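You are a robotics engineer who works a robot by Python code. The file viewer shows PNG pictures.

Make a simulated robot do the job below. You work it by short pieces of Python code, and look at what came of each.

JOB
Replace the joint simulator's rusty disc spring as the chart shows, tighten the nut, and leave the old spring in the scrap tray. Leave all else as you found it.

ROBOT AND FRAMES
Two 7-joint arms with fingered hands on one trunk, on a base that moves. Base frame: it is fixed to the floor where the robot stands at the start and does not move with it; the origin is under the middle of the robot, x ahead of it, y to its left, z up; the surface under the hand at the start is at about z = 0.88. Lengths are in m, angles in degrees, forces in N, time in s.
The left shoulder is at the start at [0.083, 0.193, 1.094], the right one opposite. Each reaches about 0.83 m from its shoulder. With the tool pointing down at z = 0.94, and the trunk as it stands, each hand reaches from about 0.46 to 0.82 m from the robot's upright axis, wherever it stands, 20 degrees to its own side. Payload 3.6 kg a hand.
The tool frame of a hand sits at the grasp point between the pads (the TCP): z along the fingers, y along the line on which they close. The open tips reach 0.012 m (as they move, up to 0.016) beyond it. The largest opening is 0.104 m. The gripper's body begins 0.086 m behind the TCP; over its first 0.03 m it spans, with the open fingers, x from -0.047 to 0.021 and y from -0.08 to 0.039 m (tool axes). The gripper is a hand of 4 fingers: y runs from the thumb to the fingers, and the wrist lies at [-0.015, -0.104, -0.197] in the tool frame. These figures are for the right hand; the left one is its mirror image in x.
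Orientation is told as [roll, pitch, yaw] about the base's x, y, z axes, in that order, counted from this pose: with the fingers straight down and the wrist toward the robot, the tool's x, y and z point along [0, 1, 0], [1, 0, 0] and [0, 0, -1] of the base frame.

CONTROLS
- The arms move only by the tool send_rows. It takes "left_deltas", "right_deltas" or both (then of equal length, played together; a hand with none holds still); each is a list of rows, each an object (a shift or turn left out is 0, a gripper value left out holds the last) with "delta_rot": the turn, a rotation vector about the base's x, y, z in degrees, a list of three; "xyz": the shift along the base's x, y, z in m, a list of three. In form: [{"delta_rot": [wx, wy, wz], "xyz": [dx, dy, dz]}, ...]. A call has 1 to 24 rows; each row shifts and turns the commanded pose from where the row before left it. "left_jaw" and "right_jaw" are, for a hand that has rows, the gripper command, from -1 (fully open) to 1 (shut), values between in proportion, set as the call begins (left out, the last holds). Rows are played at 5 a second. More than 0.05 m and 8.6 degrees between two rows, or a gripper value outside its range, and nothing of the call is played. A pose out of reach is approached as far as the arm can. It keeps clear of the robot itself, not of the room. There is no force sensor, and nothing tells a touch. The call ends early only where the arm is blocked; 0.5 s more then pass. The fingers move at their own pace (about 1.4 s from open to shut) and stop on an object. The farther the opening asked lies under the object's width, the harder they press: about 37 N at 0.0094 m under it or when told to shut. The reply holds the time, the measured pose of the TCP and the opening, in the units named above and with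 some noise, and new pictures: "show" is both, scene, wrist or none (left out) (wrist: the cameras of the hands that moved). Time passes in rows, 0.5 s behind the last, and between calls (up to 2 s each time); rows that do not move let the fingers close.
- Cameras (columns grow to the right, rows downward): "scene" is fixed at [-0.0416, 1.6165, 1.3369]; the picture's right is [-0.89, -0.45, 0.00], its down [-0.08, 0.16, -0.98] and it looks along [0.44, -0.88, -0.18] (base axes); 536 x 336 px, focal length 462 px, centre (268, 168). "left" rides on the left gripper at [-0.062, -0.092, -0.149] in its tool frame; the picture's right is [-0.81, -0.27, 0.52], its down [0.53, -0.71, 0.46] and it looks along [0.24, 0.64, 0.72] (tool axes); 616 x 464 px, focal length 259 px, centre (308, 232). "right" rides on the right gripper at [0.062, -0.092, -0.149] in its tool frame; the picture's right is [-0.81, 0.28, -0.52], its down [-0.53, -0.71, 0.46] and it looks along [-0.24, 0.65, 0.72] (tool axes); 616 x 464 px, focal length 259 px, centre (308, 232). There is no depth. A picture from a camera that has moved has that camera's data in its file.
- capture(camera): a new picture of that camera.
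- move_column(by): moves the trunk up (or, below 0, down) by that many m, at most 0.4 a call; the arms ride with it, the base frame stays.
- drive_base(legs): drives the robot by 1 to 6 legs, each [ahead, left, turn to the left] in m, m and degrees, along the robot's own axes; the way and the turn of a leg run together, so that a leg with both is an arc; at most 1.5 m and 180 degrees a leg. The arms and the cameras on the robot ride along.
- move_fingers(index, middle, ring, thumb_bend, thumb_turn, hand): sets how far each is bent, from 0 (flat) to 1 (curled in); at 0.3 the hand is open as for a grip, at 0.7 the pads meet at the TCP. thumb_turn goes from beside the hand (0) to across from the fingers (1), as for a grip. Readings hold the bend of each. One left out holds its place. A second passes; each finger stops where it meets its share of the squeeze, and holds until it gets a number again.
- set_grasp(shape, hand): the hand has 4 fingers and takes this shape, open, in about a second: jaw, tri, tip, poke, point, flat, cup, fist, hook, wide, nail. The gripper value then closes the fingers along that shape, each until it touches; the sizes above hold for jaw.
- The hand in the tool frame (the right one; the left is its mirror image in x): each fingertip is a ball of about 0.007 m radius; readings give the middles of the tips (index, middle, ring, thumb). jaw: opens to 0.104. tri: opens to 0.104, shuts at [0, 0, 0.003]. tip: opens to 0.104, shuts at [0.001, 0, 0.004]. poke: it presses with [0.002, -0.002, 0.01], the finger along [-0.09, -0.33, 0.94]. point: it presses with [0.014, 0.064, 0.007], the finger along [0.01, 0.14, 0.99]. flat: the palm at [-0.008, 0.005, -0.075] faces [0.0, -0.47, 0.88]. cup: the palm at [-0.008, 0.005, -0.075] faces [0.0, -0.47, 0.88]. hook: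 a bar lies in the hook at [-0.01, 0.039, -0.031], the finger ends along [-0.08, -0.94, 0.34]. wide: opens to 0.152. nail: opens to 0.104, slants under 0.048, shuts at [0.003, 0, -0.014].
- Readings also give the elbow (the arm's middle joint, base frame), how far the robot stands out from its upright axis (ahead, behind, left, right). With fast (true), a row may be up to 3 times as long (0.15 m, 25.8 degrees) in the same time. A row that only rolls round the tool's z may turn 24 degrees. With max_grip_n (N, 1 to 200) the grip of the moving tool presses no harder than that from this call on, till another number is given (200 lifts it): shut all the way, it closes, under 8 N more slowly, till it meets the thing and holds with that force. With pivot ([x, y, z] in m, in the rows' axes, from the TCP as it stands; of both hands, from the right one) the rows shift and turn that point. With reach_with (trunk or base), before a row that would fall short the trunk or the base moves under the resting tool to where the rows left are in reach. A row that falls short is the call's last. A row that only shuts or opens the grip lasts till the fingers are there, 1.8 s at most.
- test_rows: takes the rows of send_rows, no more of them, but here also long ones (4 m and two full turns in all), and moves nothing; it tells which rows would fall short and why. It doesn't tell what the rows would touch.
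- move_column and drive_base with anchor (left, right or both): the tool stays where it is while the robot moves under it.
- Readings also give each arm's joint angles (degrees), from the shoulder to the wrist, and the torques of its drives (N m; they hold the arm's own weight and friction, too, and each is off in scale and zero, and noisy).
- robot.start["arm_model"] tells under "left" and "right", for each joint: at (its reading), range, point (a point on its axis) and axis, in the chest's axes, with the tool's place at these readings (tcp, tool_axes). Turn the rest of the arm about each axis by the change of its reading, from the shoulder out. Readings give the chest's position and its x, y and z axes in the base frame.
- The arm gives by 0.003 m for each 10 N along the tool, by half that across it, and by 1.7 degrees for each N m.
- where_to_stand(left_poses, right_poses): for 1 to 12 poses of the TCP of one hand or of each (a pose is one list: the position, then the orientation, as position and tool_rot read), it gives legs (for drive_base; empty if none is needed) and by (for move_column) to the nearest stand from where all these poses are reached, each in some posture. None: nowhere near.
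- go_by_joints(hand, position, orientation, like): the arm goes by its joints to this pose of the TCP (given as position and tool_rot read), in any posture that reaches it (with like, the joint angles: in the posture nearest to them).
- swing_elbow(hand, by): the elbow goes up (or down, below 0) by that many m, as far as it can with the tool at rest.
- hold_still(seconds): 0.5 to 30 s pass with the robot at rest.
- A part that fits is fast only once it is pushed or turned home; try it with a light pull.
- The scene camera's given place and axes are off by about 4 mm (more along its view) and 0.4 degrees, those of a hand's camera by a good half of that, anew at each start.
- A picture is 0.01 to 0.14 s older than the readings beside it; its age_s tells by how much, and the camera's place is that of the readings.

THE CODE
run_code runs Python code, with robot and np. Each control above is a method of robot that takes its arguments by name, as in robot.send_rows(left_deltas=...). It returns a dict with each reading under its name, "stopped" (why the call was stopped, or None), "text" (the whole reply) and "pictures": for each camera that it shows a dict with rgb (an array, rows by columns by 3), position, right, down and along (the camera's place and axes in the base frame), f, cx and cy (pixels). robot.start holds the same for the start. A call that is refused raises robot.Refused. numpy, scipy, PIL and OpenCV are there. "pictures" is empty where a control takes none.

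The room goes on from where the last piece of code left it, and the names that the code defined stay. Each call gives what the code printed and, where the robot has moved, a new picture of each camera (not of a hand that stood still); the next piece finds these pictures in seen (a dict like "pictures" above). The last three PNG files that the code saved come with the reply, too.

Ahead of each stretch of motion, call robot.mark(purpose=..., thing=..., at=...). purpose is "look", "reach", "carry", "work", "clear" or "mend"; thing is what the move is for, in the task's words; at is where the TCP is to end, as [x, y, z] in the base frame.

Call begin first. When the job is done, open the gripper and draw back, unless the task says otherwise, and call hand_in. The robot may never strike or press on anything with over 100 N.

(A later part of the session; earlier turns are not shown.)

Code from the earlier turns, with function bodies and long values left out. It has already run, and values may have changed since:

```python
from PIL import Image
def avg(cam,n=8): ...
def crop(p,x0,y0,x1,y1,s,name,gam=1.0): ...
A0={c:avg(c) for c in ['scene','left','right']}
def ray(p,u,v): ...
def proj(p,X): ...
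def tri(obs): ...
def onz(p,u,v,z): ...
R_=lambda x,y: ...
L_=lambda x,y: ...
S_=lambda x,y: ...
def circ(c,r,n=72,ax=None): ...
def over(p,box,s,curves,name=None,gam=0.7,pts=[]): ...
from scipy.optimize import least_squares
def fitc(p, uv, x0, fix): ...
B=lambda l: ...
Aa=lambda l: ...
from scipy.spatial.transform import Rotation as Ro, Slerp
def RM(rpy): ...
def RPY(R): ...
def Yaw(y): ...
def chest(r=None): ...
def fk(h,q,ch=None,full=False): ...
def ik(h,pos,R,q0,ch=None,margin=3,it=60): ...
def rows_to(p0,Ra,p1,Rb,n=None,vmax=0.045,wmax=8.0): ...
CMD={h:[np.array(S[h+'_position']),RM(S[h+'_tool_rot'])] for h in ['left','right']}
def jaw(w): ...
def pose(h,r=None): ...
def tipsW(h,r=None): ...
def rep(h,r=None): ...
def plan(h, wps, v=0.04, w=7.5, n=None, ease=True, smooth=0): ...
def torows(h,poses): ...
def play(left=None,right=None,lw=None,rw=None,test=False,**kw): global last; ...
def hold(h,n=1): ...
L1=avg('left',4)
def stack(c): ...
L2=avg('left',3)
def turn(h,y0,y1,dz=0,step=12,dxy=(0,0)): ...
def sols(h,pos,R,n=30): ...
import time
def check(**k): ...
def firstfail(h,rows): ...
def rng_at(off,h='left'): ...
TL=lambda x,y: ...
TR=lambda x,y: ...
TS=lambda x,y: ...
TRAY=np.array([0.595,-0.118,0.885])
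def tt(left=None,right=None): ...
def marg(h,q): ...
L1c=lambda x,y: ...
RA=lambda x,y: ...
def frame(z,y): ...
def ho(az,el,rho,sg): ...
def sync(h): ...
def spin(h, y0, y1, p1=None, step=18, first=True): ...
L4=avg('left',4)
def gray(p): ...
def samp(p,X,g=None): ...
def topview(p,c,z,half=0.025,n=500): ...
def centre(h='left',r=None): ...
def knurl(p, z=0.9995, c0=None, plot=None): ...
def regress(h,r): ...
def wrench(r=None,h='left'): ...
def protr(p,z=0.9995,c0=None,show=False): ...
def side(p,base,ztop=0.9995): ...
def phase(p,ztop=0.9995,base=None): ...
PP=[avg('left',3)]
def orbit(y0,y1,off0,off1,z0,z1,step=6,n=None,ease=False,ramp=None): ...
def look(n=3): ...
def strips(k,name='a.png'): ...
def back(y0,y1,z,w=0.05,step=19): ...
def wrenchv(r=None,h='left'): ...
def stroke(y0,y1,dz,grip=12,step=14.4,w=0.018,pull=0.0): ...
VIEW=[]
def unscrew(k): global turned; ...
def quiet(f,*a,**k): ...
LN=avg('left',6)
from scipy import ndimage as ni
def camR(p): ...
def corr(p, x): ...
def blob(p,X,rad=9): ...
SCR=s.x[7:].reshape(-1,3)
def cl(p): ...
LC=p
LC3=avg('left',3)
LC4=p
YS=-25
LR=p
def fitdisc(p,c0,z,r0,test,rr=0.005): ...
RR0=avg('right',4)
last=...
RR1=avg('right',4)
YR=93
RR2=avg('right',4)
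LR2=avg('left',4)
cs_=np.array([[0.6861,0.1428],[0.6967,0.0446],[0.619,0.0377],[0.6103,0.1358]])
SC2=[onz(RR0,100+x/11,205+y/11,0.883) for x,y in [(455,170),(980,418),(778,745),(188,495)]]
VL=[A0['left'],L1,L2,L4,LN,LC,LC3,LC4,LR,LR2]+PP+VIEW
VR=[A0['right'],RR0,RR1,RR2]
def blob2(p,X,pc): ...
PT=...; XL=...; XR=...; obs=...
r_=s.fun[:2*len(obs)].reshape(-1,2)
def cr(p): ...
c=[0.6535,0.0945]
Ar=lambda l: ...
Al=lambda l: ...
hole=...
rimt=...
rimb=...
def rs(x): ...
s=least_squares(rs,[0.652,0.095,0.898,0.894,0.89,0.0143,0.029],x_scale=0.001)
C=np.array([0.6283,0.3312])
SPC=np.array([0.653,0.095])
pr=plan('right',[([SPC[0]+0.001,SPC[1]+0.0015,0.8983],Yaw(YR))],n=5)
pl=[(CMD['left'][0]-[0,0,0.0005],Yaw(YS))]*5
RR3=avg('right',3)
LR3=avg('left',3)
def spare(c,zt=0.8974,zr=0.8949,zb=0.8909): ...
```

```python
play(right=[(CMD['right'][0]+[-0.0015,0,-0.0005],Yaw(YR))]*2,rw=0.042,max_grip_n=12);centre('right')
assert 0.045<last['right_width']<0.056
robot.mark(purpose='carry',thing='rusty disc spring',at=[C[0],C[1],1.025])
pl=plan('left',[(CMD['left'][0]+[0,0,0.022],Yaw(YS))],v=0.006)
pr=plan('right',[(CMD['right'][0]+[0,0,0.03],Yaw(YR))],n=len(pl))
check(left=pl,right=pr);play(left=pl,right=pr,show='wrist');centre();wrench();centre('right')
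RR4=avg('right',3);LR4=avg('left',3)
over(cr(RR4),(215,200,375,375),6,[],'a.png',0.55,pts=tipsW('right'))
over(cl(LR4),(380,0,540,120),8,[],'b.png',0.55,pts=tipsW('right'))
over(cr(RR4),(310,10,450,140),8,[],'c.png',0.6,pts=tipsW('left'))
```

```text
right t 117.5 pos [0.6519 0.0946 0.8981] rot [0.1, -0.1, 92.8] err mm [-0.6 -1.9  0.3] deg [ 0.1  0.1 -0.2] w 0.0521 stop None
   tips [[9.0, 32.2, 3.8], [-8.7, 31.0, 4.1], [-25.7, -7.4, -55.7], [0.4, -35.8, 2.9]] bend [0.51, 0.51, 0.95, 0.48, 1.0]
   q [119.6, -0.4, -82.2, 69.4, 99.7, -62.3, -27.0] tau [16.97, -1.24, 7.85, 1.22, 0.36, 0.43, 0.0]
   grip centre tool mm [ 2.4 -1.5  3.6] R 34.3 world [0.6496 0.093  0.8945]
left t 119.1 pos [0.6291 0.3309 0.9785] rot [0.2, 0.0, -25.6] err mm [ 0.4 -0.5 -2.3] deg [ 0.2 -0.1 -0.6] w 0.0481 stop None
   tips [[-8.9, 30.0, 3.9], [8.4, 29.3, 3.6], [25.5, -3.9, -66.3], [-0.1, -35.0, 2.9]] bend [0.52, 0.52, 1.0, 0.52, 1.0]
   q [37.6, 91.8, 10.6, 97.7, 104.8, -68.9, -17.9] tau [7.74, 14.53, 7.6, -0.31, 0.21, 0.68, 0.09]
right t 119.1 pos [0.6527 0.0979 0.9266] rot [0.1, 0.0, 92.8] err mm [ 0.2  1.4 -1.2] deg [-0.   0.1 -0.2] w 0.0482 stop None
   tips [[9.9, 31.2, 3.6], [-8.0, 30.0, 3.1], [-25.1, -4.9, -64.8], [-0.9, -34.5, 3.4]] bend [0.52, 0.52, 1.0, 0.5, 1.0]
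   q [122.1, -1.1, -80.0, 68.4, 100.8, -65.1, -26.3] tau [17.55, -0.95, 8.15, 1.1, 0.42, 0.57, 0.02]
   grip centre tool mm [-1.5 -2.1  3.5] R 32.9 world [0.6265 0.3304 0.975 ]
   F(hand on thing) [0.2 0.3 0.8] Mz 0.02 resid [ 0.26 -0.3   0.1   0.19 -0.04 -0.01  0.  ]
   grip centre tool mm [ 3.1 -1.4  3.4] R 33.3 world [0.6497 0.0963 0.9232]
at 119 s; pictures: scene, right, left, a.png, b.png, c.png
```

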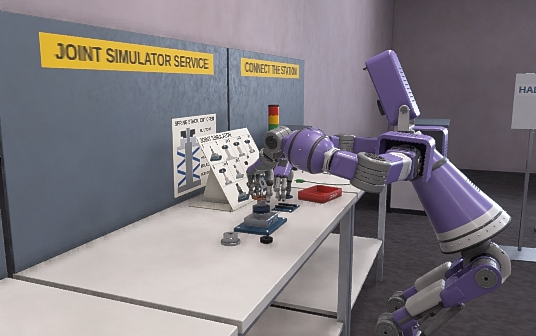

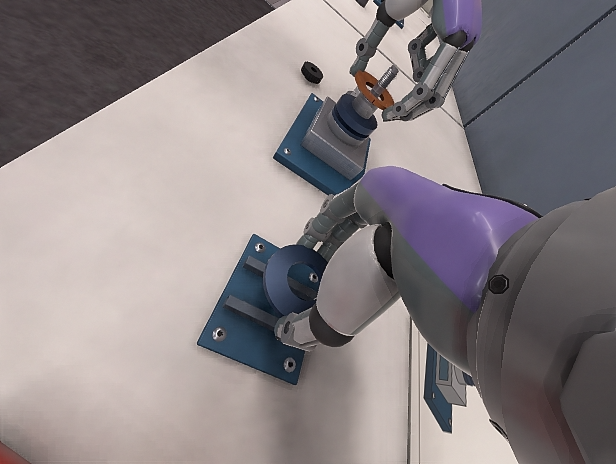

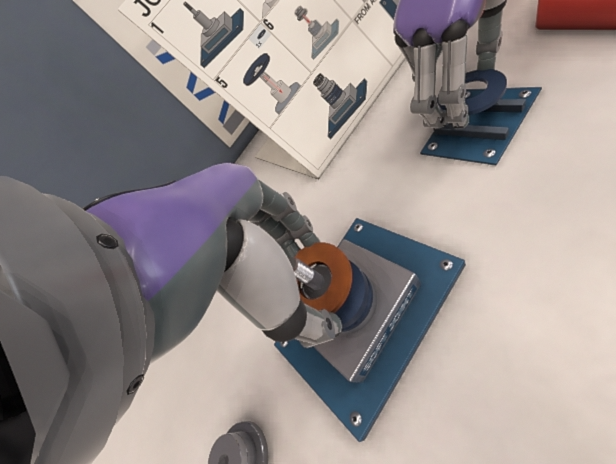

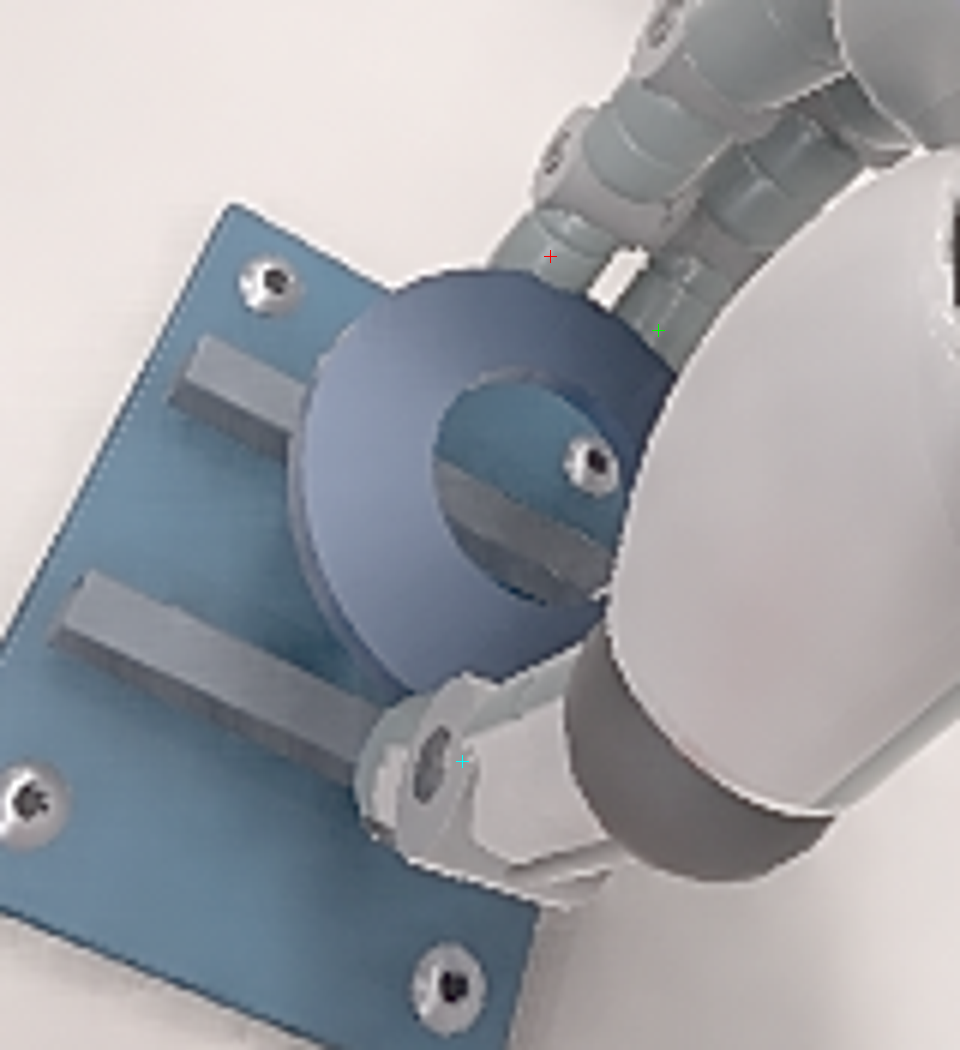

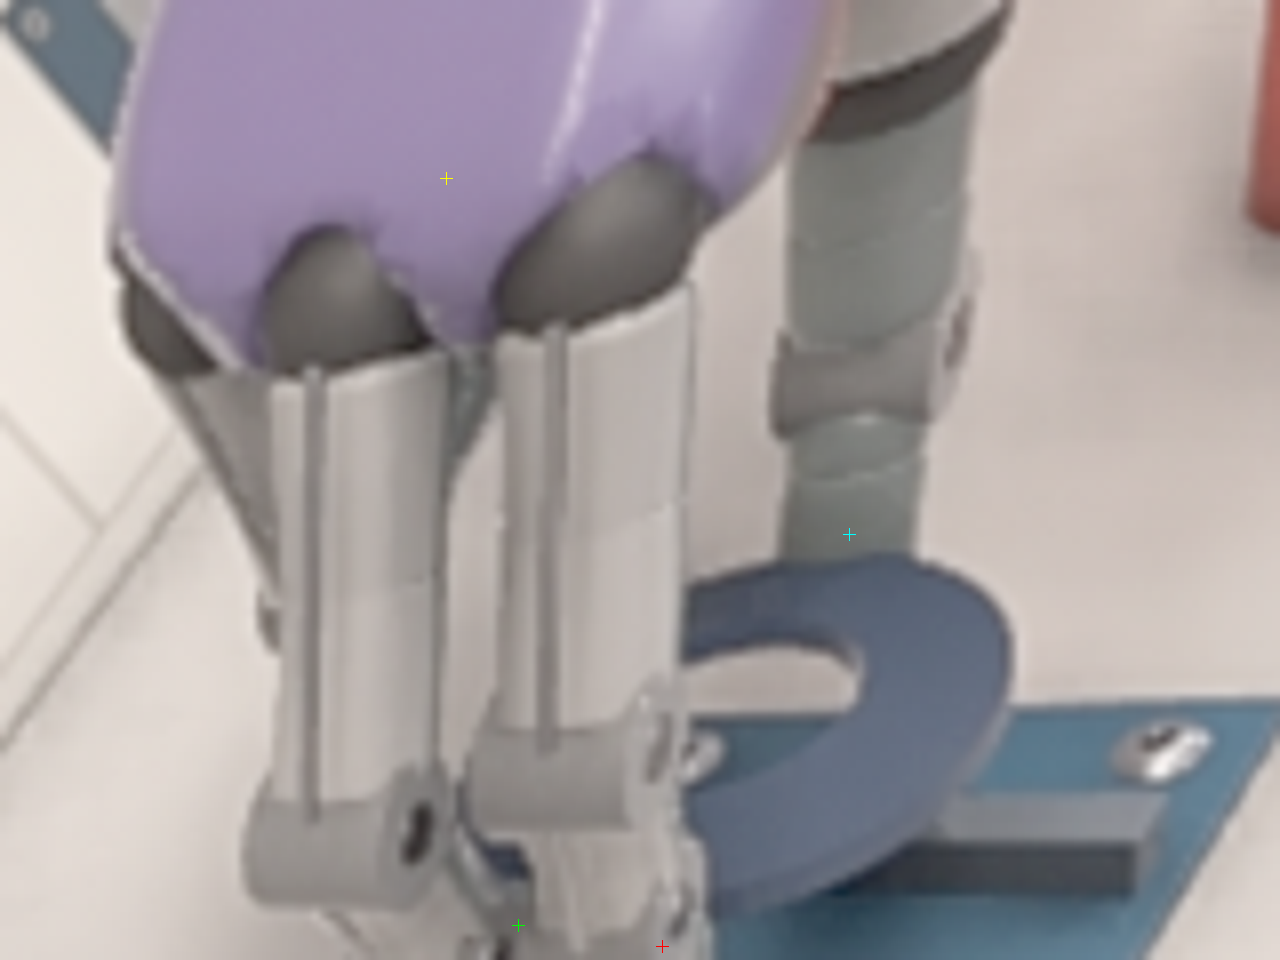

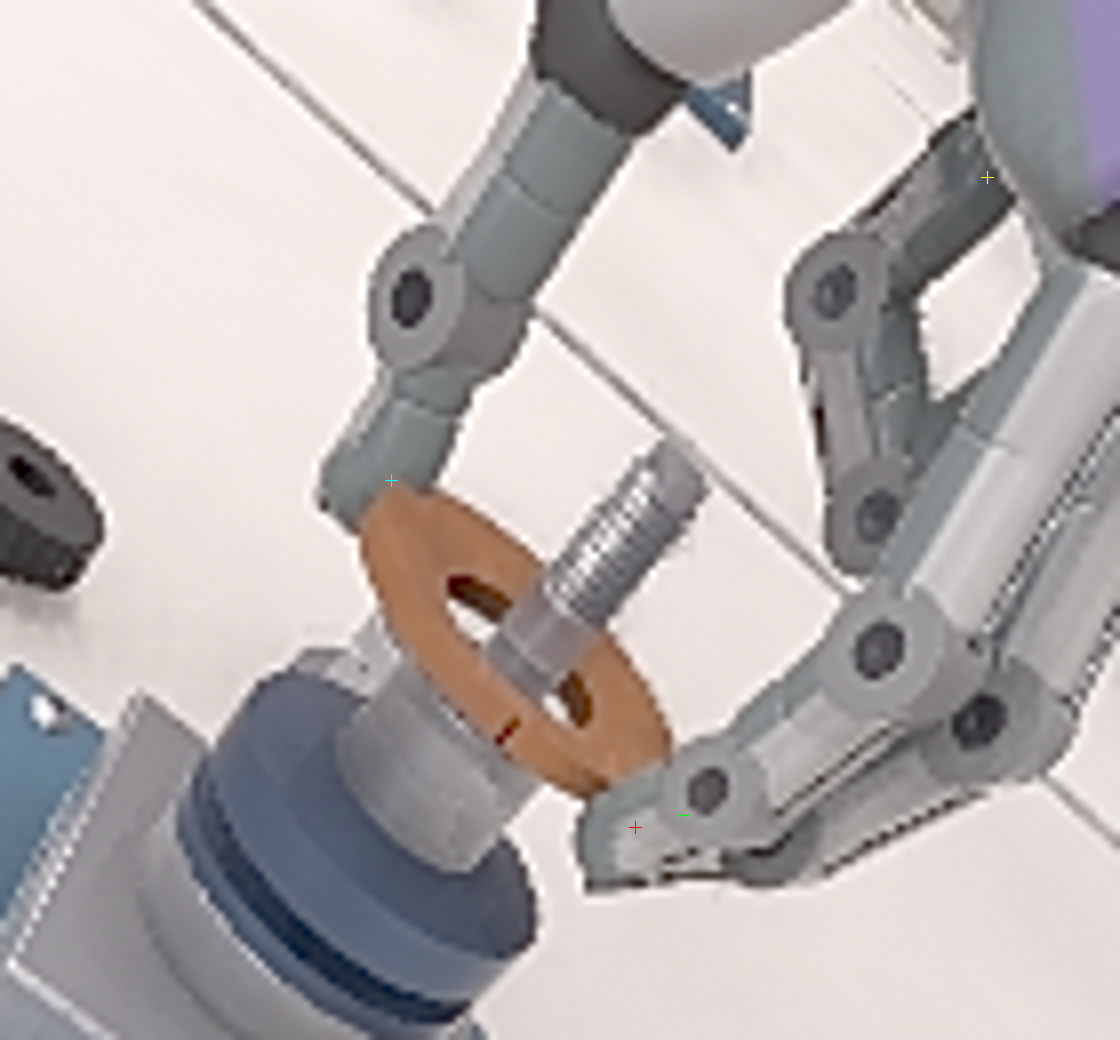

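```python
res=[];t0=time.time()
for H in [(0.64,-0.02,1.14),(0.68,-0.02,1.14),(0.68,0.03,1.14),(0.68,-0.02,1.2),(0.71,0.0,1.16)]:
  H=np.array(H)
  for az in [80,90,100]:
    for el in [-10,10,25]:
      for rho in [30,45,60,75]:
        Rr,Rl=ho(az,el,rho,-1)
        qr,er=ik('right',H,Rr,[85,10,-45,100,110,-40,-20]);ql,el_=ik('left',H,Rl,[-30,120,80,110,105,-60,100])
        if er==0 and el_==0:
            res.append((round(min(marg('right',qr),marg('left',ql)),1),H,az,el,rho,np.round(qr),np.round(ql)))
for r_ in sorted(res,key=lambda a:-a[0])[:25]: print(*r_)
print(time.time()-t0)
T4=[onz(cr(RR0),u,v,0.912) for u,v in [(245,278),(193,344),(287,405)]];print(T4)
over(cr(RR0),(180,265,320,420),7,[],'a.png',0.8,pts=[TRAY,TRAY+[0,0,0.027]])
```

```text
34.1 [0.68 0.03 1.14] 90 10 45 [ 76.  11. -40. 104. 108.  -5.  -6.] [-32. 113.  87. 105. 125. -54. 100.]
32.9 [0.68 0.03 1.14] 100 10 30 [ 87.  20. -50. 103. 113.  -3.  18.] [-26. 114.  84. 107. 120. -59. 125.]
31.8 [ 0.68 -0.02  1.2 ] 100 -10 30 [107.  33. -52. 104.  93. -22.  50.] [-30. 115.  88. 110. 128. -40. 129.]
30.1 [0.68 0.03 1.14] 90 10 30 [100.  28. -71. 110. 129.  23.   9.] [-29. 117.  86.  99. 130. -64. 109.]
29.7 [0.71 0.   1.16] 100 -10 30 [102.  27. -51.  97.  99. -22.  36.] [-36. 115.  87. 106. 131. -39. 118.]
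29.3 [0.68 0.03 1.14] 80 10 45 [ 86.  21. -58. 110. 120.  22. -15.] [-35. 116.  89.  96. 135. -61.  84.]
29.3 [ 0.68 -0.02  1.2 ] 90 -10 45 [100.  31. -47. 109.  69. -18.  55.] [-36. 115.  92. 108. 135. -37. 103.]
29.1 [ 0.68 -0.02  1.2 ] 90 10 60 [ 77.   7. -25. 103. 116. -20. -24.] [-28. 118.  90. 107. 118. -46. 101.]
29.0 [ 0.68 -0.02  1.14] 90 10 45 [ 72.  16. -34. 108. 113.  -9.  -8.] [-31. 118.  86. 108. 120. -49. 109.]
28.8 [0.68 0.03 1.14] 100 -10 30 [102.  28. -57. 104.  79. -16.  56.] [-37. 107.  87. 112. 133. -40. 114.]
28.6 [ 0.68 -0.02  1.14] 100 -10 30 [ 98.  34. -51. 106.  95. -19.  41.] [-36. 112.  85. 115. 124. -34. 125.]
28.6 [0.68 0.03 1.14] 100 10 45 [ 75.   6. -32.  97. 121. -22. -17.] [-28. 110.  85. 113. 112. -50. 119.]
28.6 [0.71 0.   1.16] 100 -10 45 [ 93.  19. -38.  92. 111. -31.   3.] [-37. 112.  86. 112. 120. -28. 115.]
28.2 [ 0.68 -0.02  1.14] 100 10 45 [ 73.  12. -28. 100. 124. -25. -15.] [-27. 117.  84. 116. 105. -46. 130.]
28.2 [0.71 0.   1.16] 100 10 45 [ 79.   7. -28.  91. 124. -27. -16.] [-27. 119.  85. 106. 112. -50. 121.]
27.5 [ 0.68 -0.02  1.2 ] 100 -10 45 [ 97.  25. -40. 100. 107. -28.  16.] [-30. 113.  86. 117. 113. -30. 129.]
27.5 [ 0.68 -0.02  1.2 ] 100 10 60 [ 79.   4. -22.  95. 126. -33. -28.] [-23. 117.  87. 115. 102. -44. 123.]
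27.5 [0.71 0.   1.16] 100 -10 60 [ 90.  11. -29.  85. 120. -42. -24.] [-38. 111.  83. 117. 103. -16. 117.]
27.0 [ 0.68 -0.02  1.14] 80 10 60 [ 65.   5. -25. 108. 112. -16. -34.] [-39. 117.  91. 105. 129. -45.  79.]
27.0 [ 0.68 -0.02  1.14] 100 10 30 [ 81.  25. -42. 106. 117. -10.  15.] [-26. 120.  84. 110. 116. -55. 133.]
26.8 [ 0.64 -0.02  1.14] 80 10 60 [ 63.  11. -30. 117. 104.  -8. -24.] [-36. 112.  90. 114. 127. -43.  85.]
26.8 [ 0.64 -0.02  1.14] 90 10 45 [ 76.  27. -45. 117. 108.   5.   3.] [-29. 113.  87. 117. 118. -49. 114.]
26.8 [ 0.68 -0.02  1.2 ] 100 10 45 [ 83.  15. -32. 101. 119. -19.  -2.] [-22. 120.  87. 109. 112. -53. 128.]
26.7 [ 0.68 -0.02  1.14] 90 10 60 [ 68.   4. -22. 101. 122. -28. -37.] [-34. 115.  87. 113. 113. -38. 100.]
26.4 [0.68 0.03 1.14] 100 -10 45 [ 91.  19. -44.  99. 104. -23.   9.] [-39. 104.  86. 118. 124. -28. 109.]
2.735454559326172
[array([ 0.6605, -0.0497,  0.912 ]), array([ 0.5435, -0.0291,  0.912 ]), array([ 0.5239, -0.1852,  0.912 ])]
at 119 s; pictures: a.png
```

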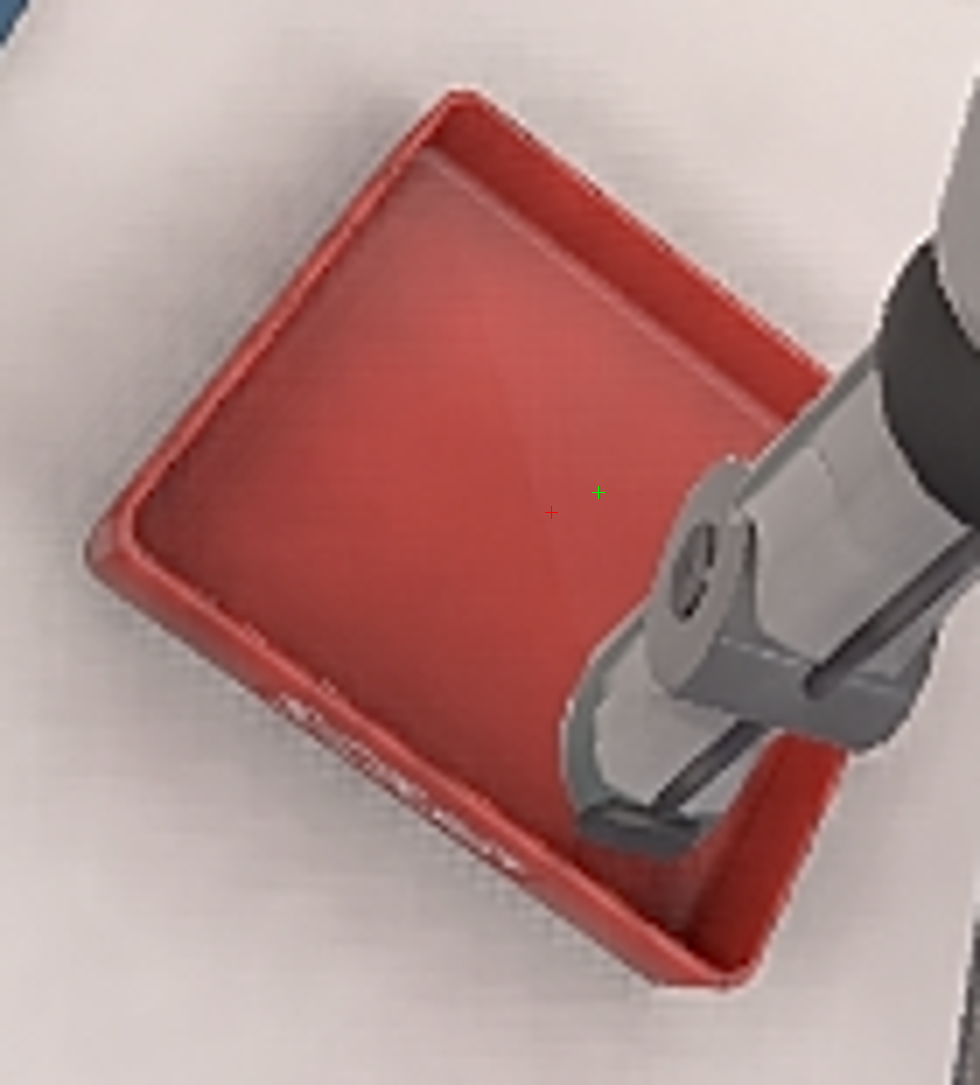

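```python
H=np.array([0.68,0.0,1.16]);HR,HL=ho(97,5,52,-1);aH=HR[:,2]
def mix(Ra,Rb,t): return Slerp([0,1],Ro.from_matrix([Ra,Rb]))(t).as_matrix()
DROP=np.array([0.594,-0.108,0.897]);YD=-75
WAIT=(np.array([0.63,-0.28,1.10]),mix(Yaw(YR),HR,0.5))
print(RPY(HR),RPY(HL),np.degrees(Ro.from_matrix(HR@Yaw(YR).T).magnitude()),np.degrees(Ro.from_matrix(HL@Yaw(YD).T).magnitude()))
Lq=[([C[0],C[1],1.03],Yaw(YS)),([0.61,0.1,1.03],Yaw(-55)),(DROP+[0,0,0.07],Yaw(YD)),(DROP,Yaw(YD)),(DROP+[0,0,0.07],Yaw(YD)),([0.64,0.05,1.08],mix(Yaw(YD),HL,0.5)),(H+aH*0.12,HL),(H+aH*0.12,HL),(H+aH*0.05,HL),(H+aH*0.0085,HL),(H+aH*0.08,HL),([0.64,0.25,1.12],mix(HL,Yaw(0),0.6)),([C[0],C[1],1.04],Yaw(0)),([C[0],C[1],0.957],Yaw(0))]
Rq=[([0.65,0.03,1.02],Yaw(88)),([0.635,-0.2,1.08],mix(Yaw(YR),HR,0.35)),WAIT,WAIT,WAIT,([0.65,-0.2,1.13],mix(Yaw(YR),HR,0.75)),(H-aH*0.05,HR),(H,HR),(H,HR),(H,HR),(H-aH*0.08,HR)]
print(tt(left=Lq,right=Rq))
for h,Q,q in (('left',Lq,last['left_joint angles']),('right',Rq,last['right_joint angles'])):
    for a,b in Q:
        q,e=ik(h,np.array(a),b,q);print(h,np.round(q),round(e,3),np.round(fk(h,q,full=True)[2][3],2))
```

```text
[ 98.0879 -51.7218   0.6347] [-83.6647  37.8299  10.8955] 99.50808493883544 136.73663017286881
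['every row is in reach']
left [ 36. 101.  12.  94. 114. -68. -19.] 0.0 [0.26 0.39 1.16]
left [ 13. 121.  31. 115. 133. -50. -23.] 0.0 [0.32 0.35 1.24]
left [-22. 144.  63. 116. 119. -38.  -8.] 0.0 [0.46 0.25 1.23]
left [-31. 144.  62. 118. 103. -33.  -1.] 0.0 [0.48 0.25 1.19]
left [-26. 143.  68. 116. 114. -41.  -5.] 0.0 [0.47 0.26 1.21]
left [-24. 113.  70. 101. 144. -56.  15.] 0.0 [0.36 0.37 1.16]
left [ -6. 100.  62. 106. 134. -51.  88.] 0.0 [0.3  0.39 1.14]
left [ -6. 100.  62. 106. 134. -51.  88.] 0.0 [0.3  0.39 1.14]
left [ -7. 108.  60. 112. 128. -40.  99.] 0.0 [0.32 0.38 1.17]
left [ -7. 113.  58. 114. 125. -33. 106.] 0.0 [0.34 0.37 1.19]
left [ -7. 104.  61. 110. 131. -45.  94.] 0.0 [0.31 0.39 1.15]
left [ -2. 103.  64.  91. 114. -82.  42.] 0.0 [0.3  0.39 1.16]
left [ -1.  93.  61. 104.  88. -80.  17.] 0.0 [0.27 0.4  1.11]
left [ -7.  87.  55. 110.  81. -70.  18.] 0.0 [0.25 0.4  1.08]
right [130.  10. -75.  79. 105. -72. -18.] 0.0 [ 0.54 -0.32  1.13]
right [111.  51. -52.  92. 136. -74. -35.] 0.0 [ 0.45 -0.52  1.06]
right [102.  60. -45.  87. 151. -77. -41.] 0.0 [ 0.4  -0.56  1.04]
right [102.  60. -45.  87. 151. -77. -41.] 0.0 [ 0.4  -0.56  1.04]
right [102.  60. -45.  87. 151. -77. -41.] 0.0 [ 0.4  -0.56  1.04]
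right [ 90.  54. -40.  97. 161. -51. -40.] 0.0 [ 0.41 -0.54  1.  ]
right [ 83.  27. -40. 100. 160. -20. -45.] 0.0 [ 0.47 -0.42  0.92]
right [ 86.  21. -44. 100. 157. -14. -47.] 0.0 [ 0.48 -0.39  0.92]
right [ 86.  21. -44. 100. 157. -14. -47.] 0.0 [ 0.48 -0.39  0.92]
right [ 86.  21. -44. 100. 157. -14. -47.] 0.0 [ 0.48 -0.39  0.92]
right [ 82.  30. -37. 100. 161. -23. -45.] 0.0 [ 0.46 -0.44  0.92]
at 119 s; pictures: scene
```

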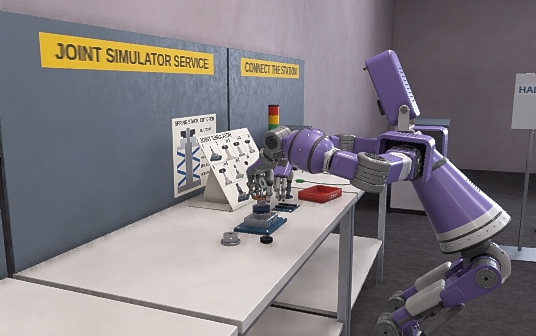

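```python
H=np.array([0.68,0.0,1.235]);HR,HL=ho(97,-8,48,-1);aH=HR[:,2]
WAIT=(np.array([0.64,-0.26,1.18]),mix(Yaw(YR),HR,0.5))
Lq=[([C[0],C[1],1.03],Yaw(YS)),([0.61,0.1,1.03],Yaw(-55)),(DROP+[0,0,0.07],Yaw(YD)),(DROP,Yaw(YD)),(DROP+[0,0,0.07],Yaw(YD)),([0.64,0.05,1.12],mix(Yaw(YD),HL,0.5)),(H+aH*0.12,HL),(H+aH*0.12,HL),(H+aH*0.05,HL),(H+aH*0.0085,HL),(H+aH*0.08,HL),([0.64,0.25,1.16],mix(HL,Yaw(0),0.6)),([C[0],C[1],1.04],Yaw(0)),([C[0],C[1],0.957],Yaw(0))]
Rq=[([0.65,0.03,1.05],Yaw(88)),([0.64,-0.2,1.15],mix(Yaw(YR),HR,0.35)),WAIT,WAIT,WAIT,([0.65,-0.2,1.21],mix(Yaw(YR),HR,0.75)),(H-aH*0.05,HR),(H,HR),(H,HR),(H,HR),(H-aH*0.08,HR)]
t=tt(left=Lq,right=Rq);print(t);assert 'every row' in t[0]
pl=plan('left',[([CMD['left'][0][0],CMD['left'][0][1],1.032],Yaw(YS))],v=0.011)
nl=len(pl);sv=CMD['left'];CMD['left']=list(pl[-1])
pl+=plan('left',[([0.622,0.27,1.04],Yaw(-33)),([0.606,0.05,1.01],Yaw(-60)),(DROP+[0,0.005,0.075],Yaw(YD)),(DROP+[0,0,0.035],Yaw(YD))],v=0.036,smooth=1);CMD['left']=sv
pr=plan('right',[([0.652,0.085,0.985],Yaw(YR)),([0.645,-0.05,1.09],mix(Yaw(YR),HR,0.12)),WAIT],v=0.036,smooth=1)
print(nl,len(pl),len(pr));check(left=pl,right=pr)
robot.mark(purpose='carry',thing='rusty disc spring',at=DROP.tolist())
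play(left=pl,right=pr,show='wrist');centre();centre('right');print(last['right_elbow'],last['left_elbow'])
LT=avg('left',3)
```

```text
['every row is in reach']
7 22 15
left t 124.0 pos [ 0.5971 -0.1093  0.9299] rot [-0.1, -0.1, -75.2] err mm [ 3.1 -1.3 -2.1] deg [-0.1  0.1 -0.2] w 0.0478 stop None
   tips [[-8.9, 30.0, 3.9], [7.8, 28.9, 4.7], [25.5, -3.9, -66.3], [-0.1, -35.0, 2.9]] bend [0.53, 0.53, 1.0, 0.5, 1.0]
   q [-27.0, 144.7, 60.8, 116.4, 111.7, -33.4, -5.8] tau [13.5, 0.53, 6.31, -1.81, -0.01, 0.79, 0.04]
right t 124.0 pos [ 0.6404 -0.2583  1.1801] rot [24.6, -34.6, 69.0] err mm [0.4 1.7 0.1] deg [ 0.  -0.   0.1] w 0.0411 stop None
   tips [[8.3, 27.5, 4.3], [-8.2, 28.0, 3.9], [-24.8, -7.8, -54.5], [0.1, -29.0, 2.7]] bend [0.54, 0.54, 0.95, 0.54, 1.0]
   q [117.2, 52.1, -46.1, 80.8, 141.3, -81.2, -26.1] tau [14.23, 0.17, 6.84, 1.56, 0.78, 0.63, 0.02]
   grip centre tool mm [-2.6 -2.2  3.8] R 32.9 world [ 0.594  -0.1078  0.9261]
   grip centre tool mm [-0.8 -0.   3.6] R 29.0 world [ 0.6404 -0.2561  1.1771]
[0.4379, -0.5269, 1.0918] [0.4705, 0.2462, 1.2131]
at 124 s; pictures: scene, right, left
```

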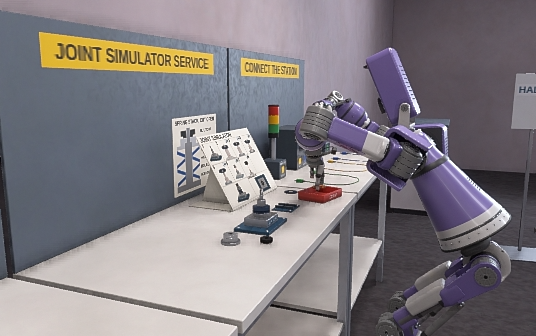

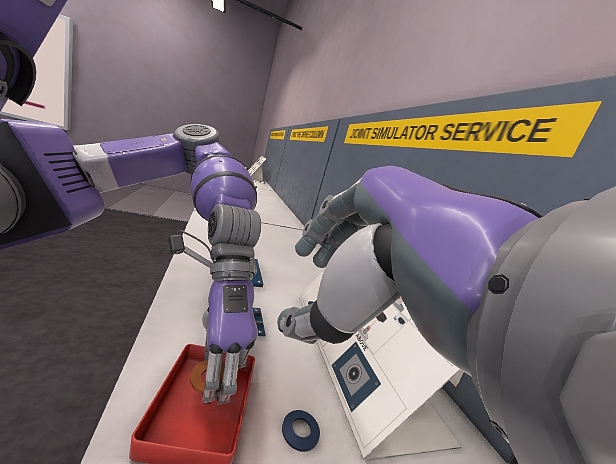

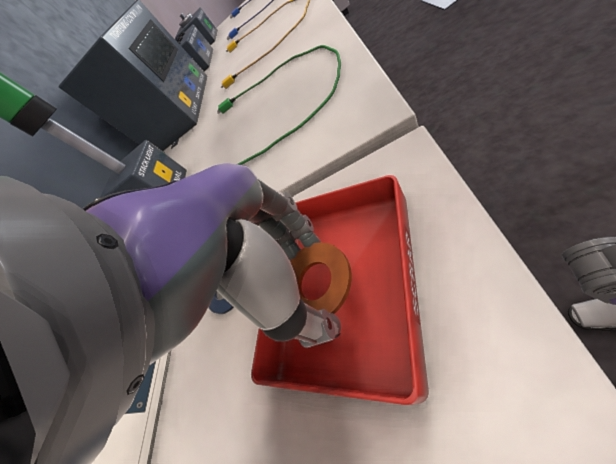

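```python
RD=avg('right',6);SD=avg('scene',6)
X0=onz(cr(RD),301,430,0.884);print(X0,proj(SD,X0))
crop(RD,270,400,335,462,18,'a.png',0.55)
crop(SD,270,175,350,215,16,'b.png',0.6)
crop(LT,195,280,255,330,18,'c.png',0.55)
```

```text
[ 0.7348 -0.1534  0.884 ] [292.0441 191.2104]
at 124 s; pictures: a.png, b.png, c.png
```

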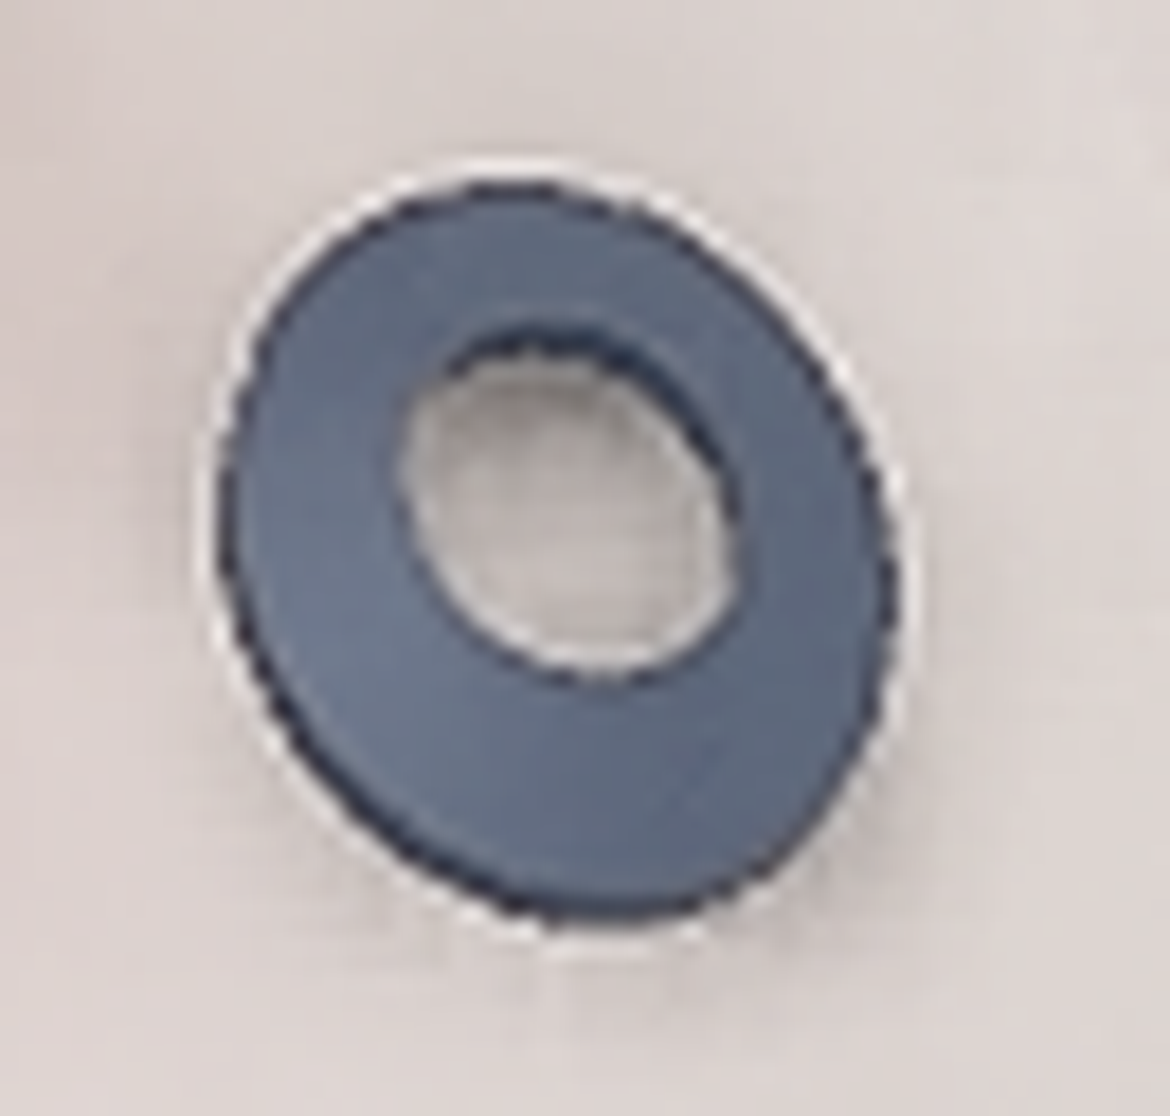

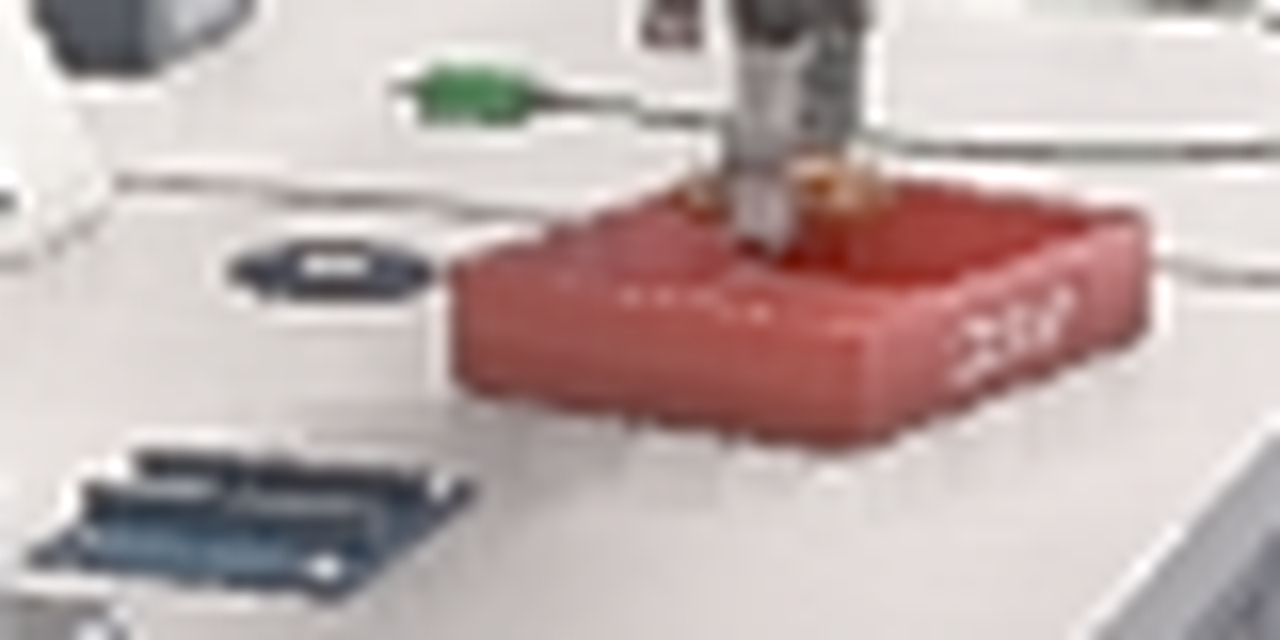

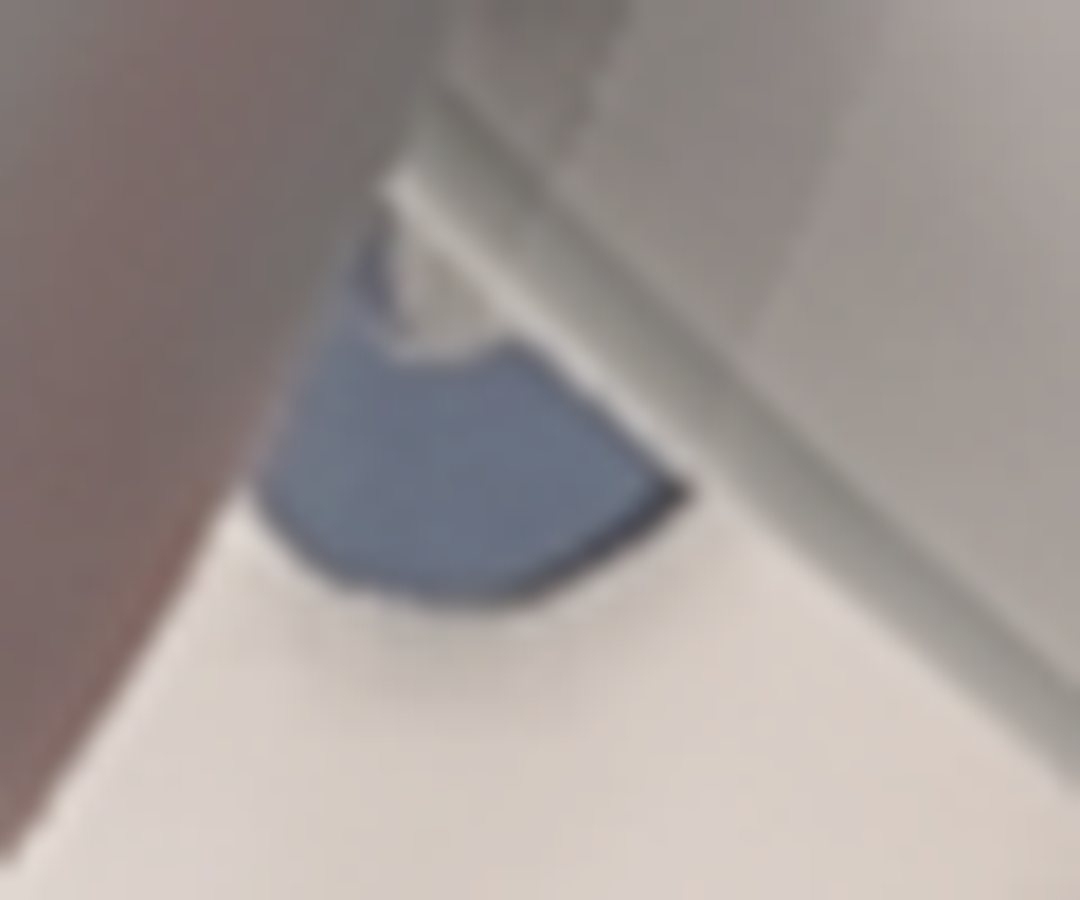

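```python
Image.fromarray(np.hstack([np.array(over(q,(275,225,365,335),6,[],None,0.7)) for q in (LR3,LR4,LT)])).save('a.png')
crop(RD,180,330,265,420,12,'b.png',0.6)
print(protr.__name__, last['text'][:0])
```

```text
protr
at 124 s; pictures: a.png, b.png
```

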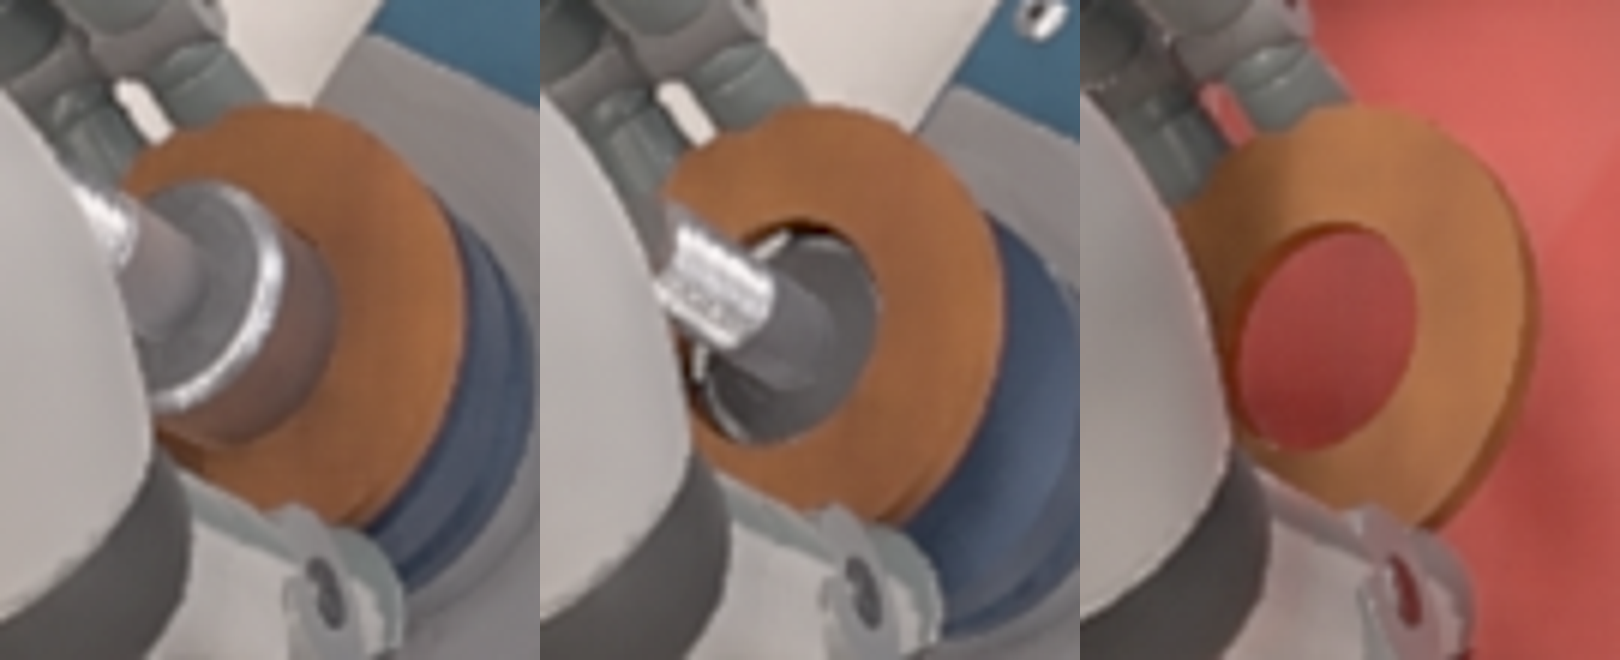

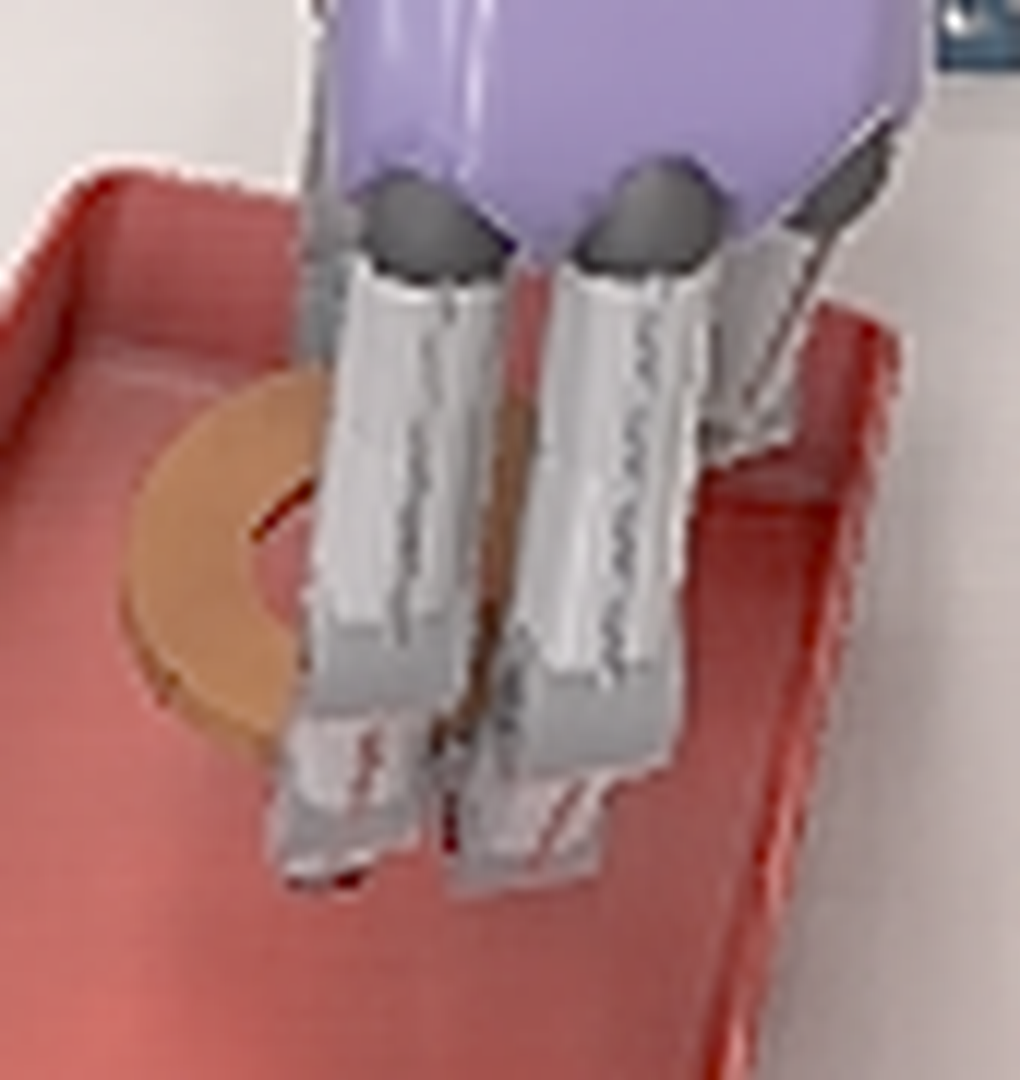

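```python
robot.mark(purpose='carry',thing='rusty disc spring',at=DROP.tolist())
pl=plan('left',[([DROP[0]-0.001,DROP[1],0.898],Yaw(YD))],n=4);check(left=pl)
play(left=pl);wrench()
robot.mark(purpose='clear',thing='rusty disc spring',at=[DROP[0],DROP[1]+0.01,0.97])
p0=CMD['left'][0].copy()
pl=[(p0,Yaw(YD))]*3+[(p0+[0,0,0.015],Yaw(YD)),(p0+[0,0.002,0.045],Yaw(YD)),(p0+[0,0.01,0.07],Yaw(YD))];check(left=pl)
play(left=pl,lw=0.072,show='both')
LT2=avg('left',3);RD2=avg('right',4)
```

```text
left t 125.2 pos [ 0.5929 -0.1097  0.8962] rot [-0.1, -0.2, -75.2] err mm [-0.1 -1.7 -1.8] deg [-0.2  0.  -0.2] w 0.0478 stop None
   tips [[-8.9, 30.0, 3.9], [7.8, 28.9, 4.7], [25.5, -3.9, -66.3], [-0.1, -35.0, 2.9]] bend [0.53, 0.53, 1.0, 0.5, 1.0]
   q [-34.1, 143.7, 63.2, 117.5, 101.3, -33.5, -0.3] tau [14.3, 0.84, 6.63, -1.24, -0.02, 0.83, 0.06]
   F(hand on thing) [ 0.7 -1.  -0.2] Mz 0.01 resid [ 0.03 -0.29 -0.11  0.23 -0.05  0.02  0.  ]
left t 127.6 pos [ 0.5933 -0.0995  0.9653] rot [0.0, -0.2, -75.2] err mm [ 0.3 -1.5 -2.7] deg [-0.2 -0.1 -0.2] w 0.0736 stop None
   tips [[-8.3, 42.5, 3.6], [8.1, 42.7, 3.6], [24.7, -6.4, -55.8], [0.4, -43.9, 3.2]] bend [0.42, 0.42, 0.95, 0.41, 0.99]
   q [-28.2, 140.4, 69.1, 116.6, 112.7, -42.0, -5.8] tau [13.44, 2.08, 6.43, -2.46, 0.09, 0.56, 0.12]
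at 128 s; pictures: scene, left
```

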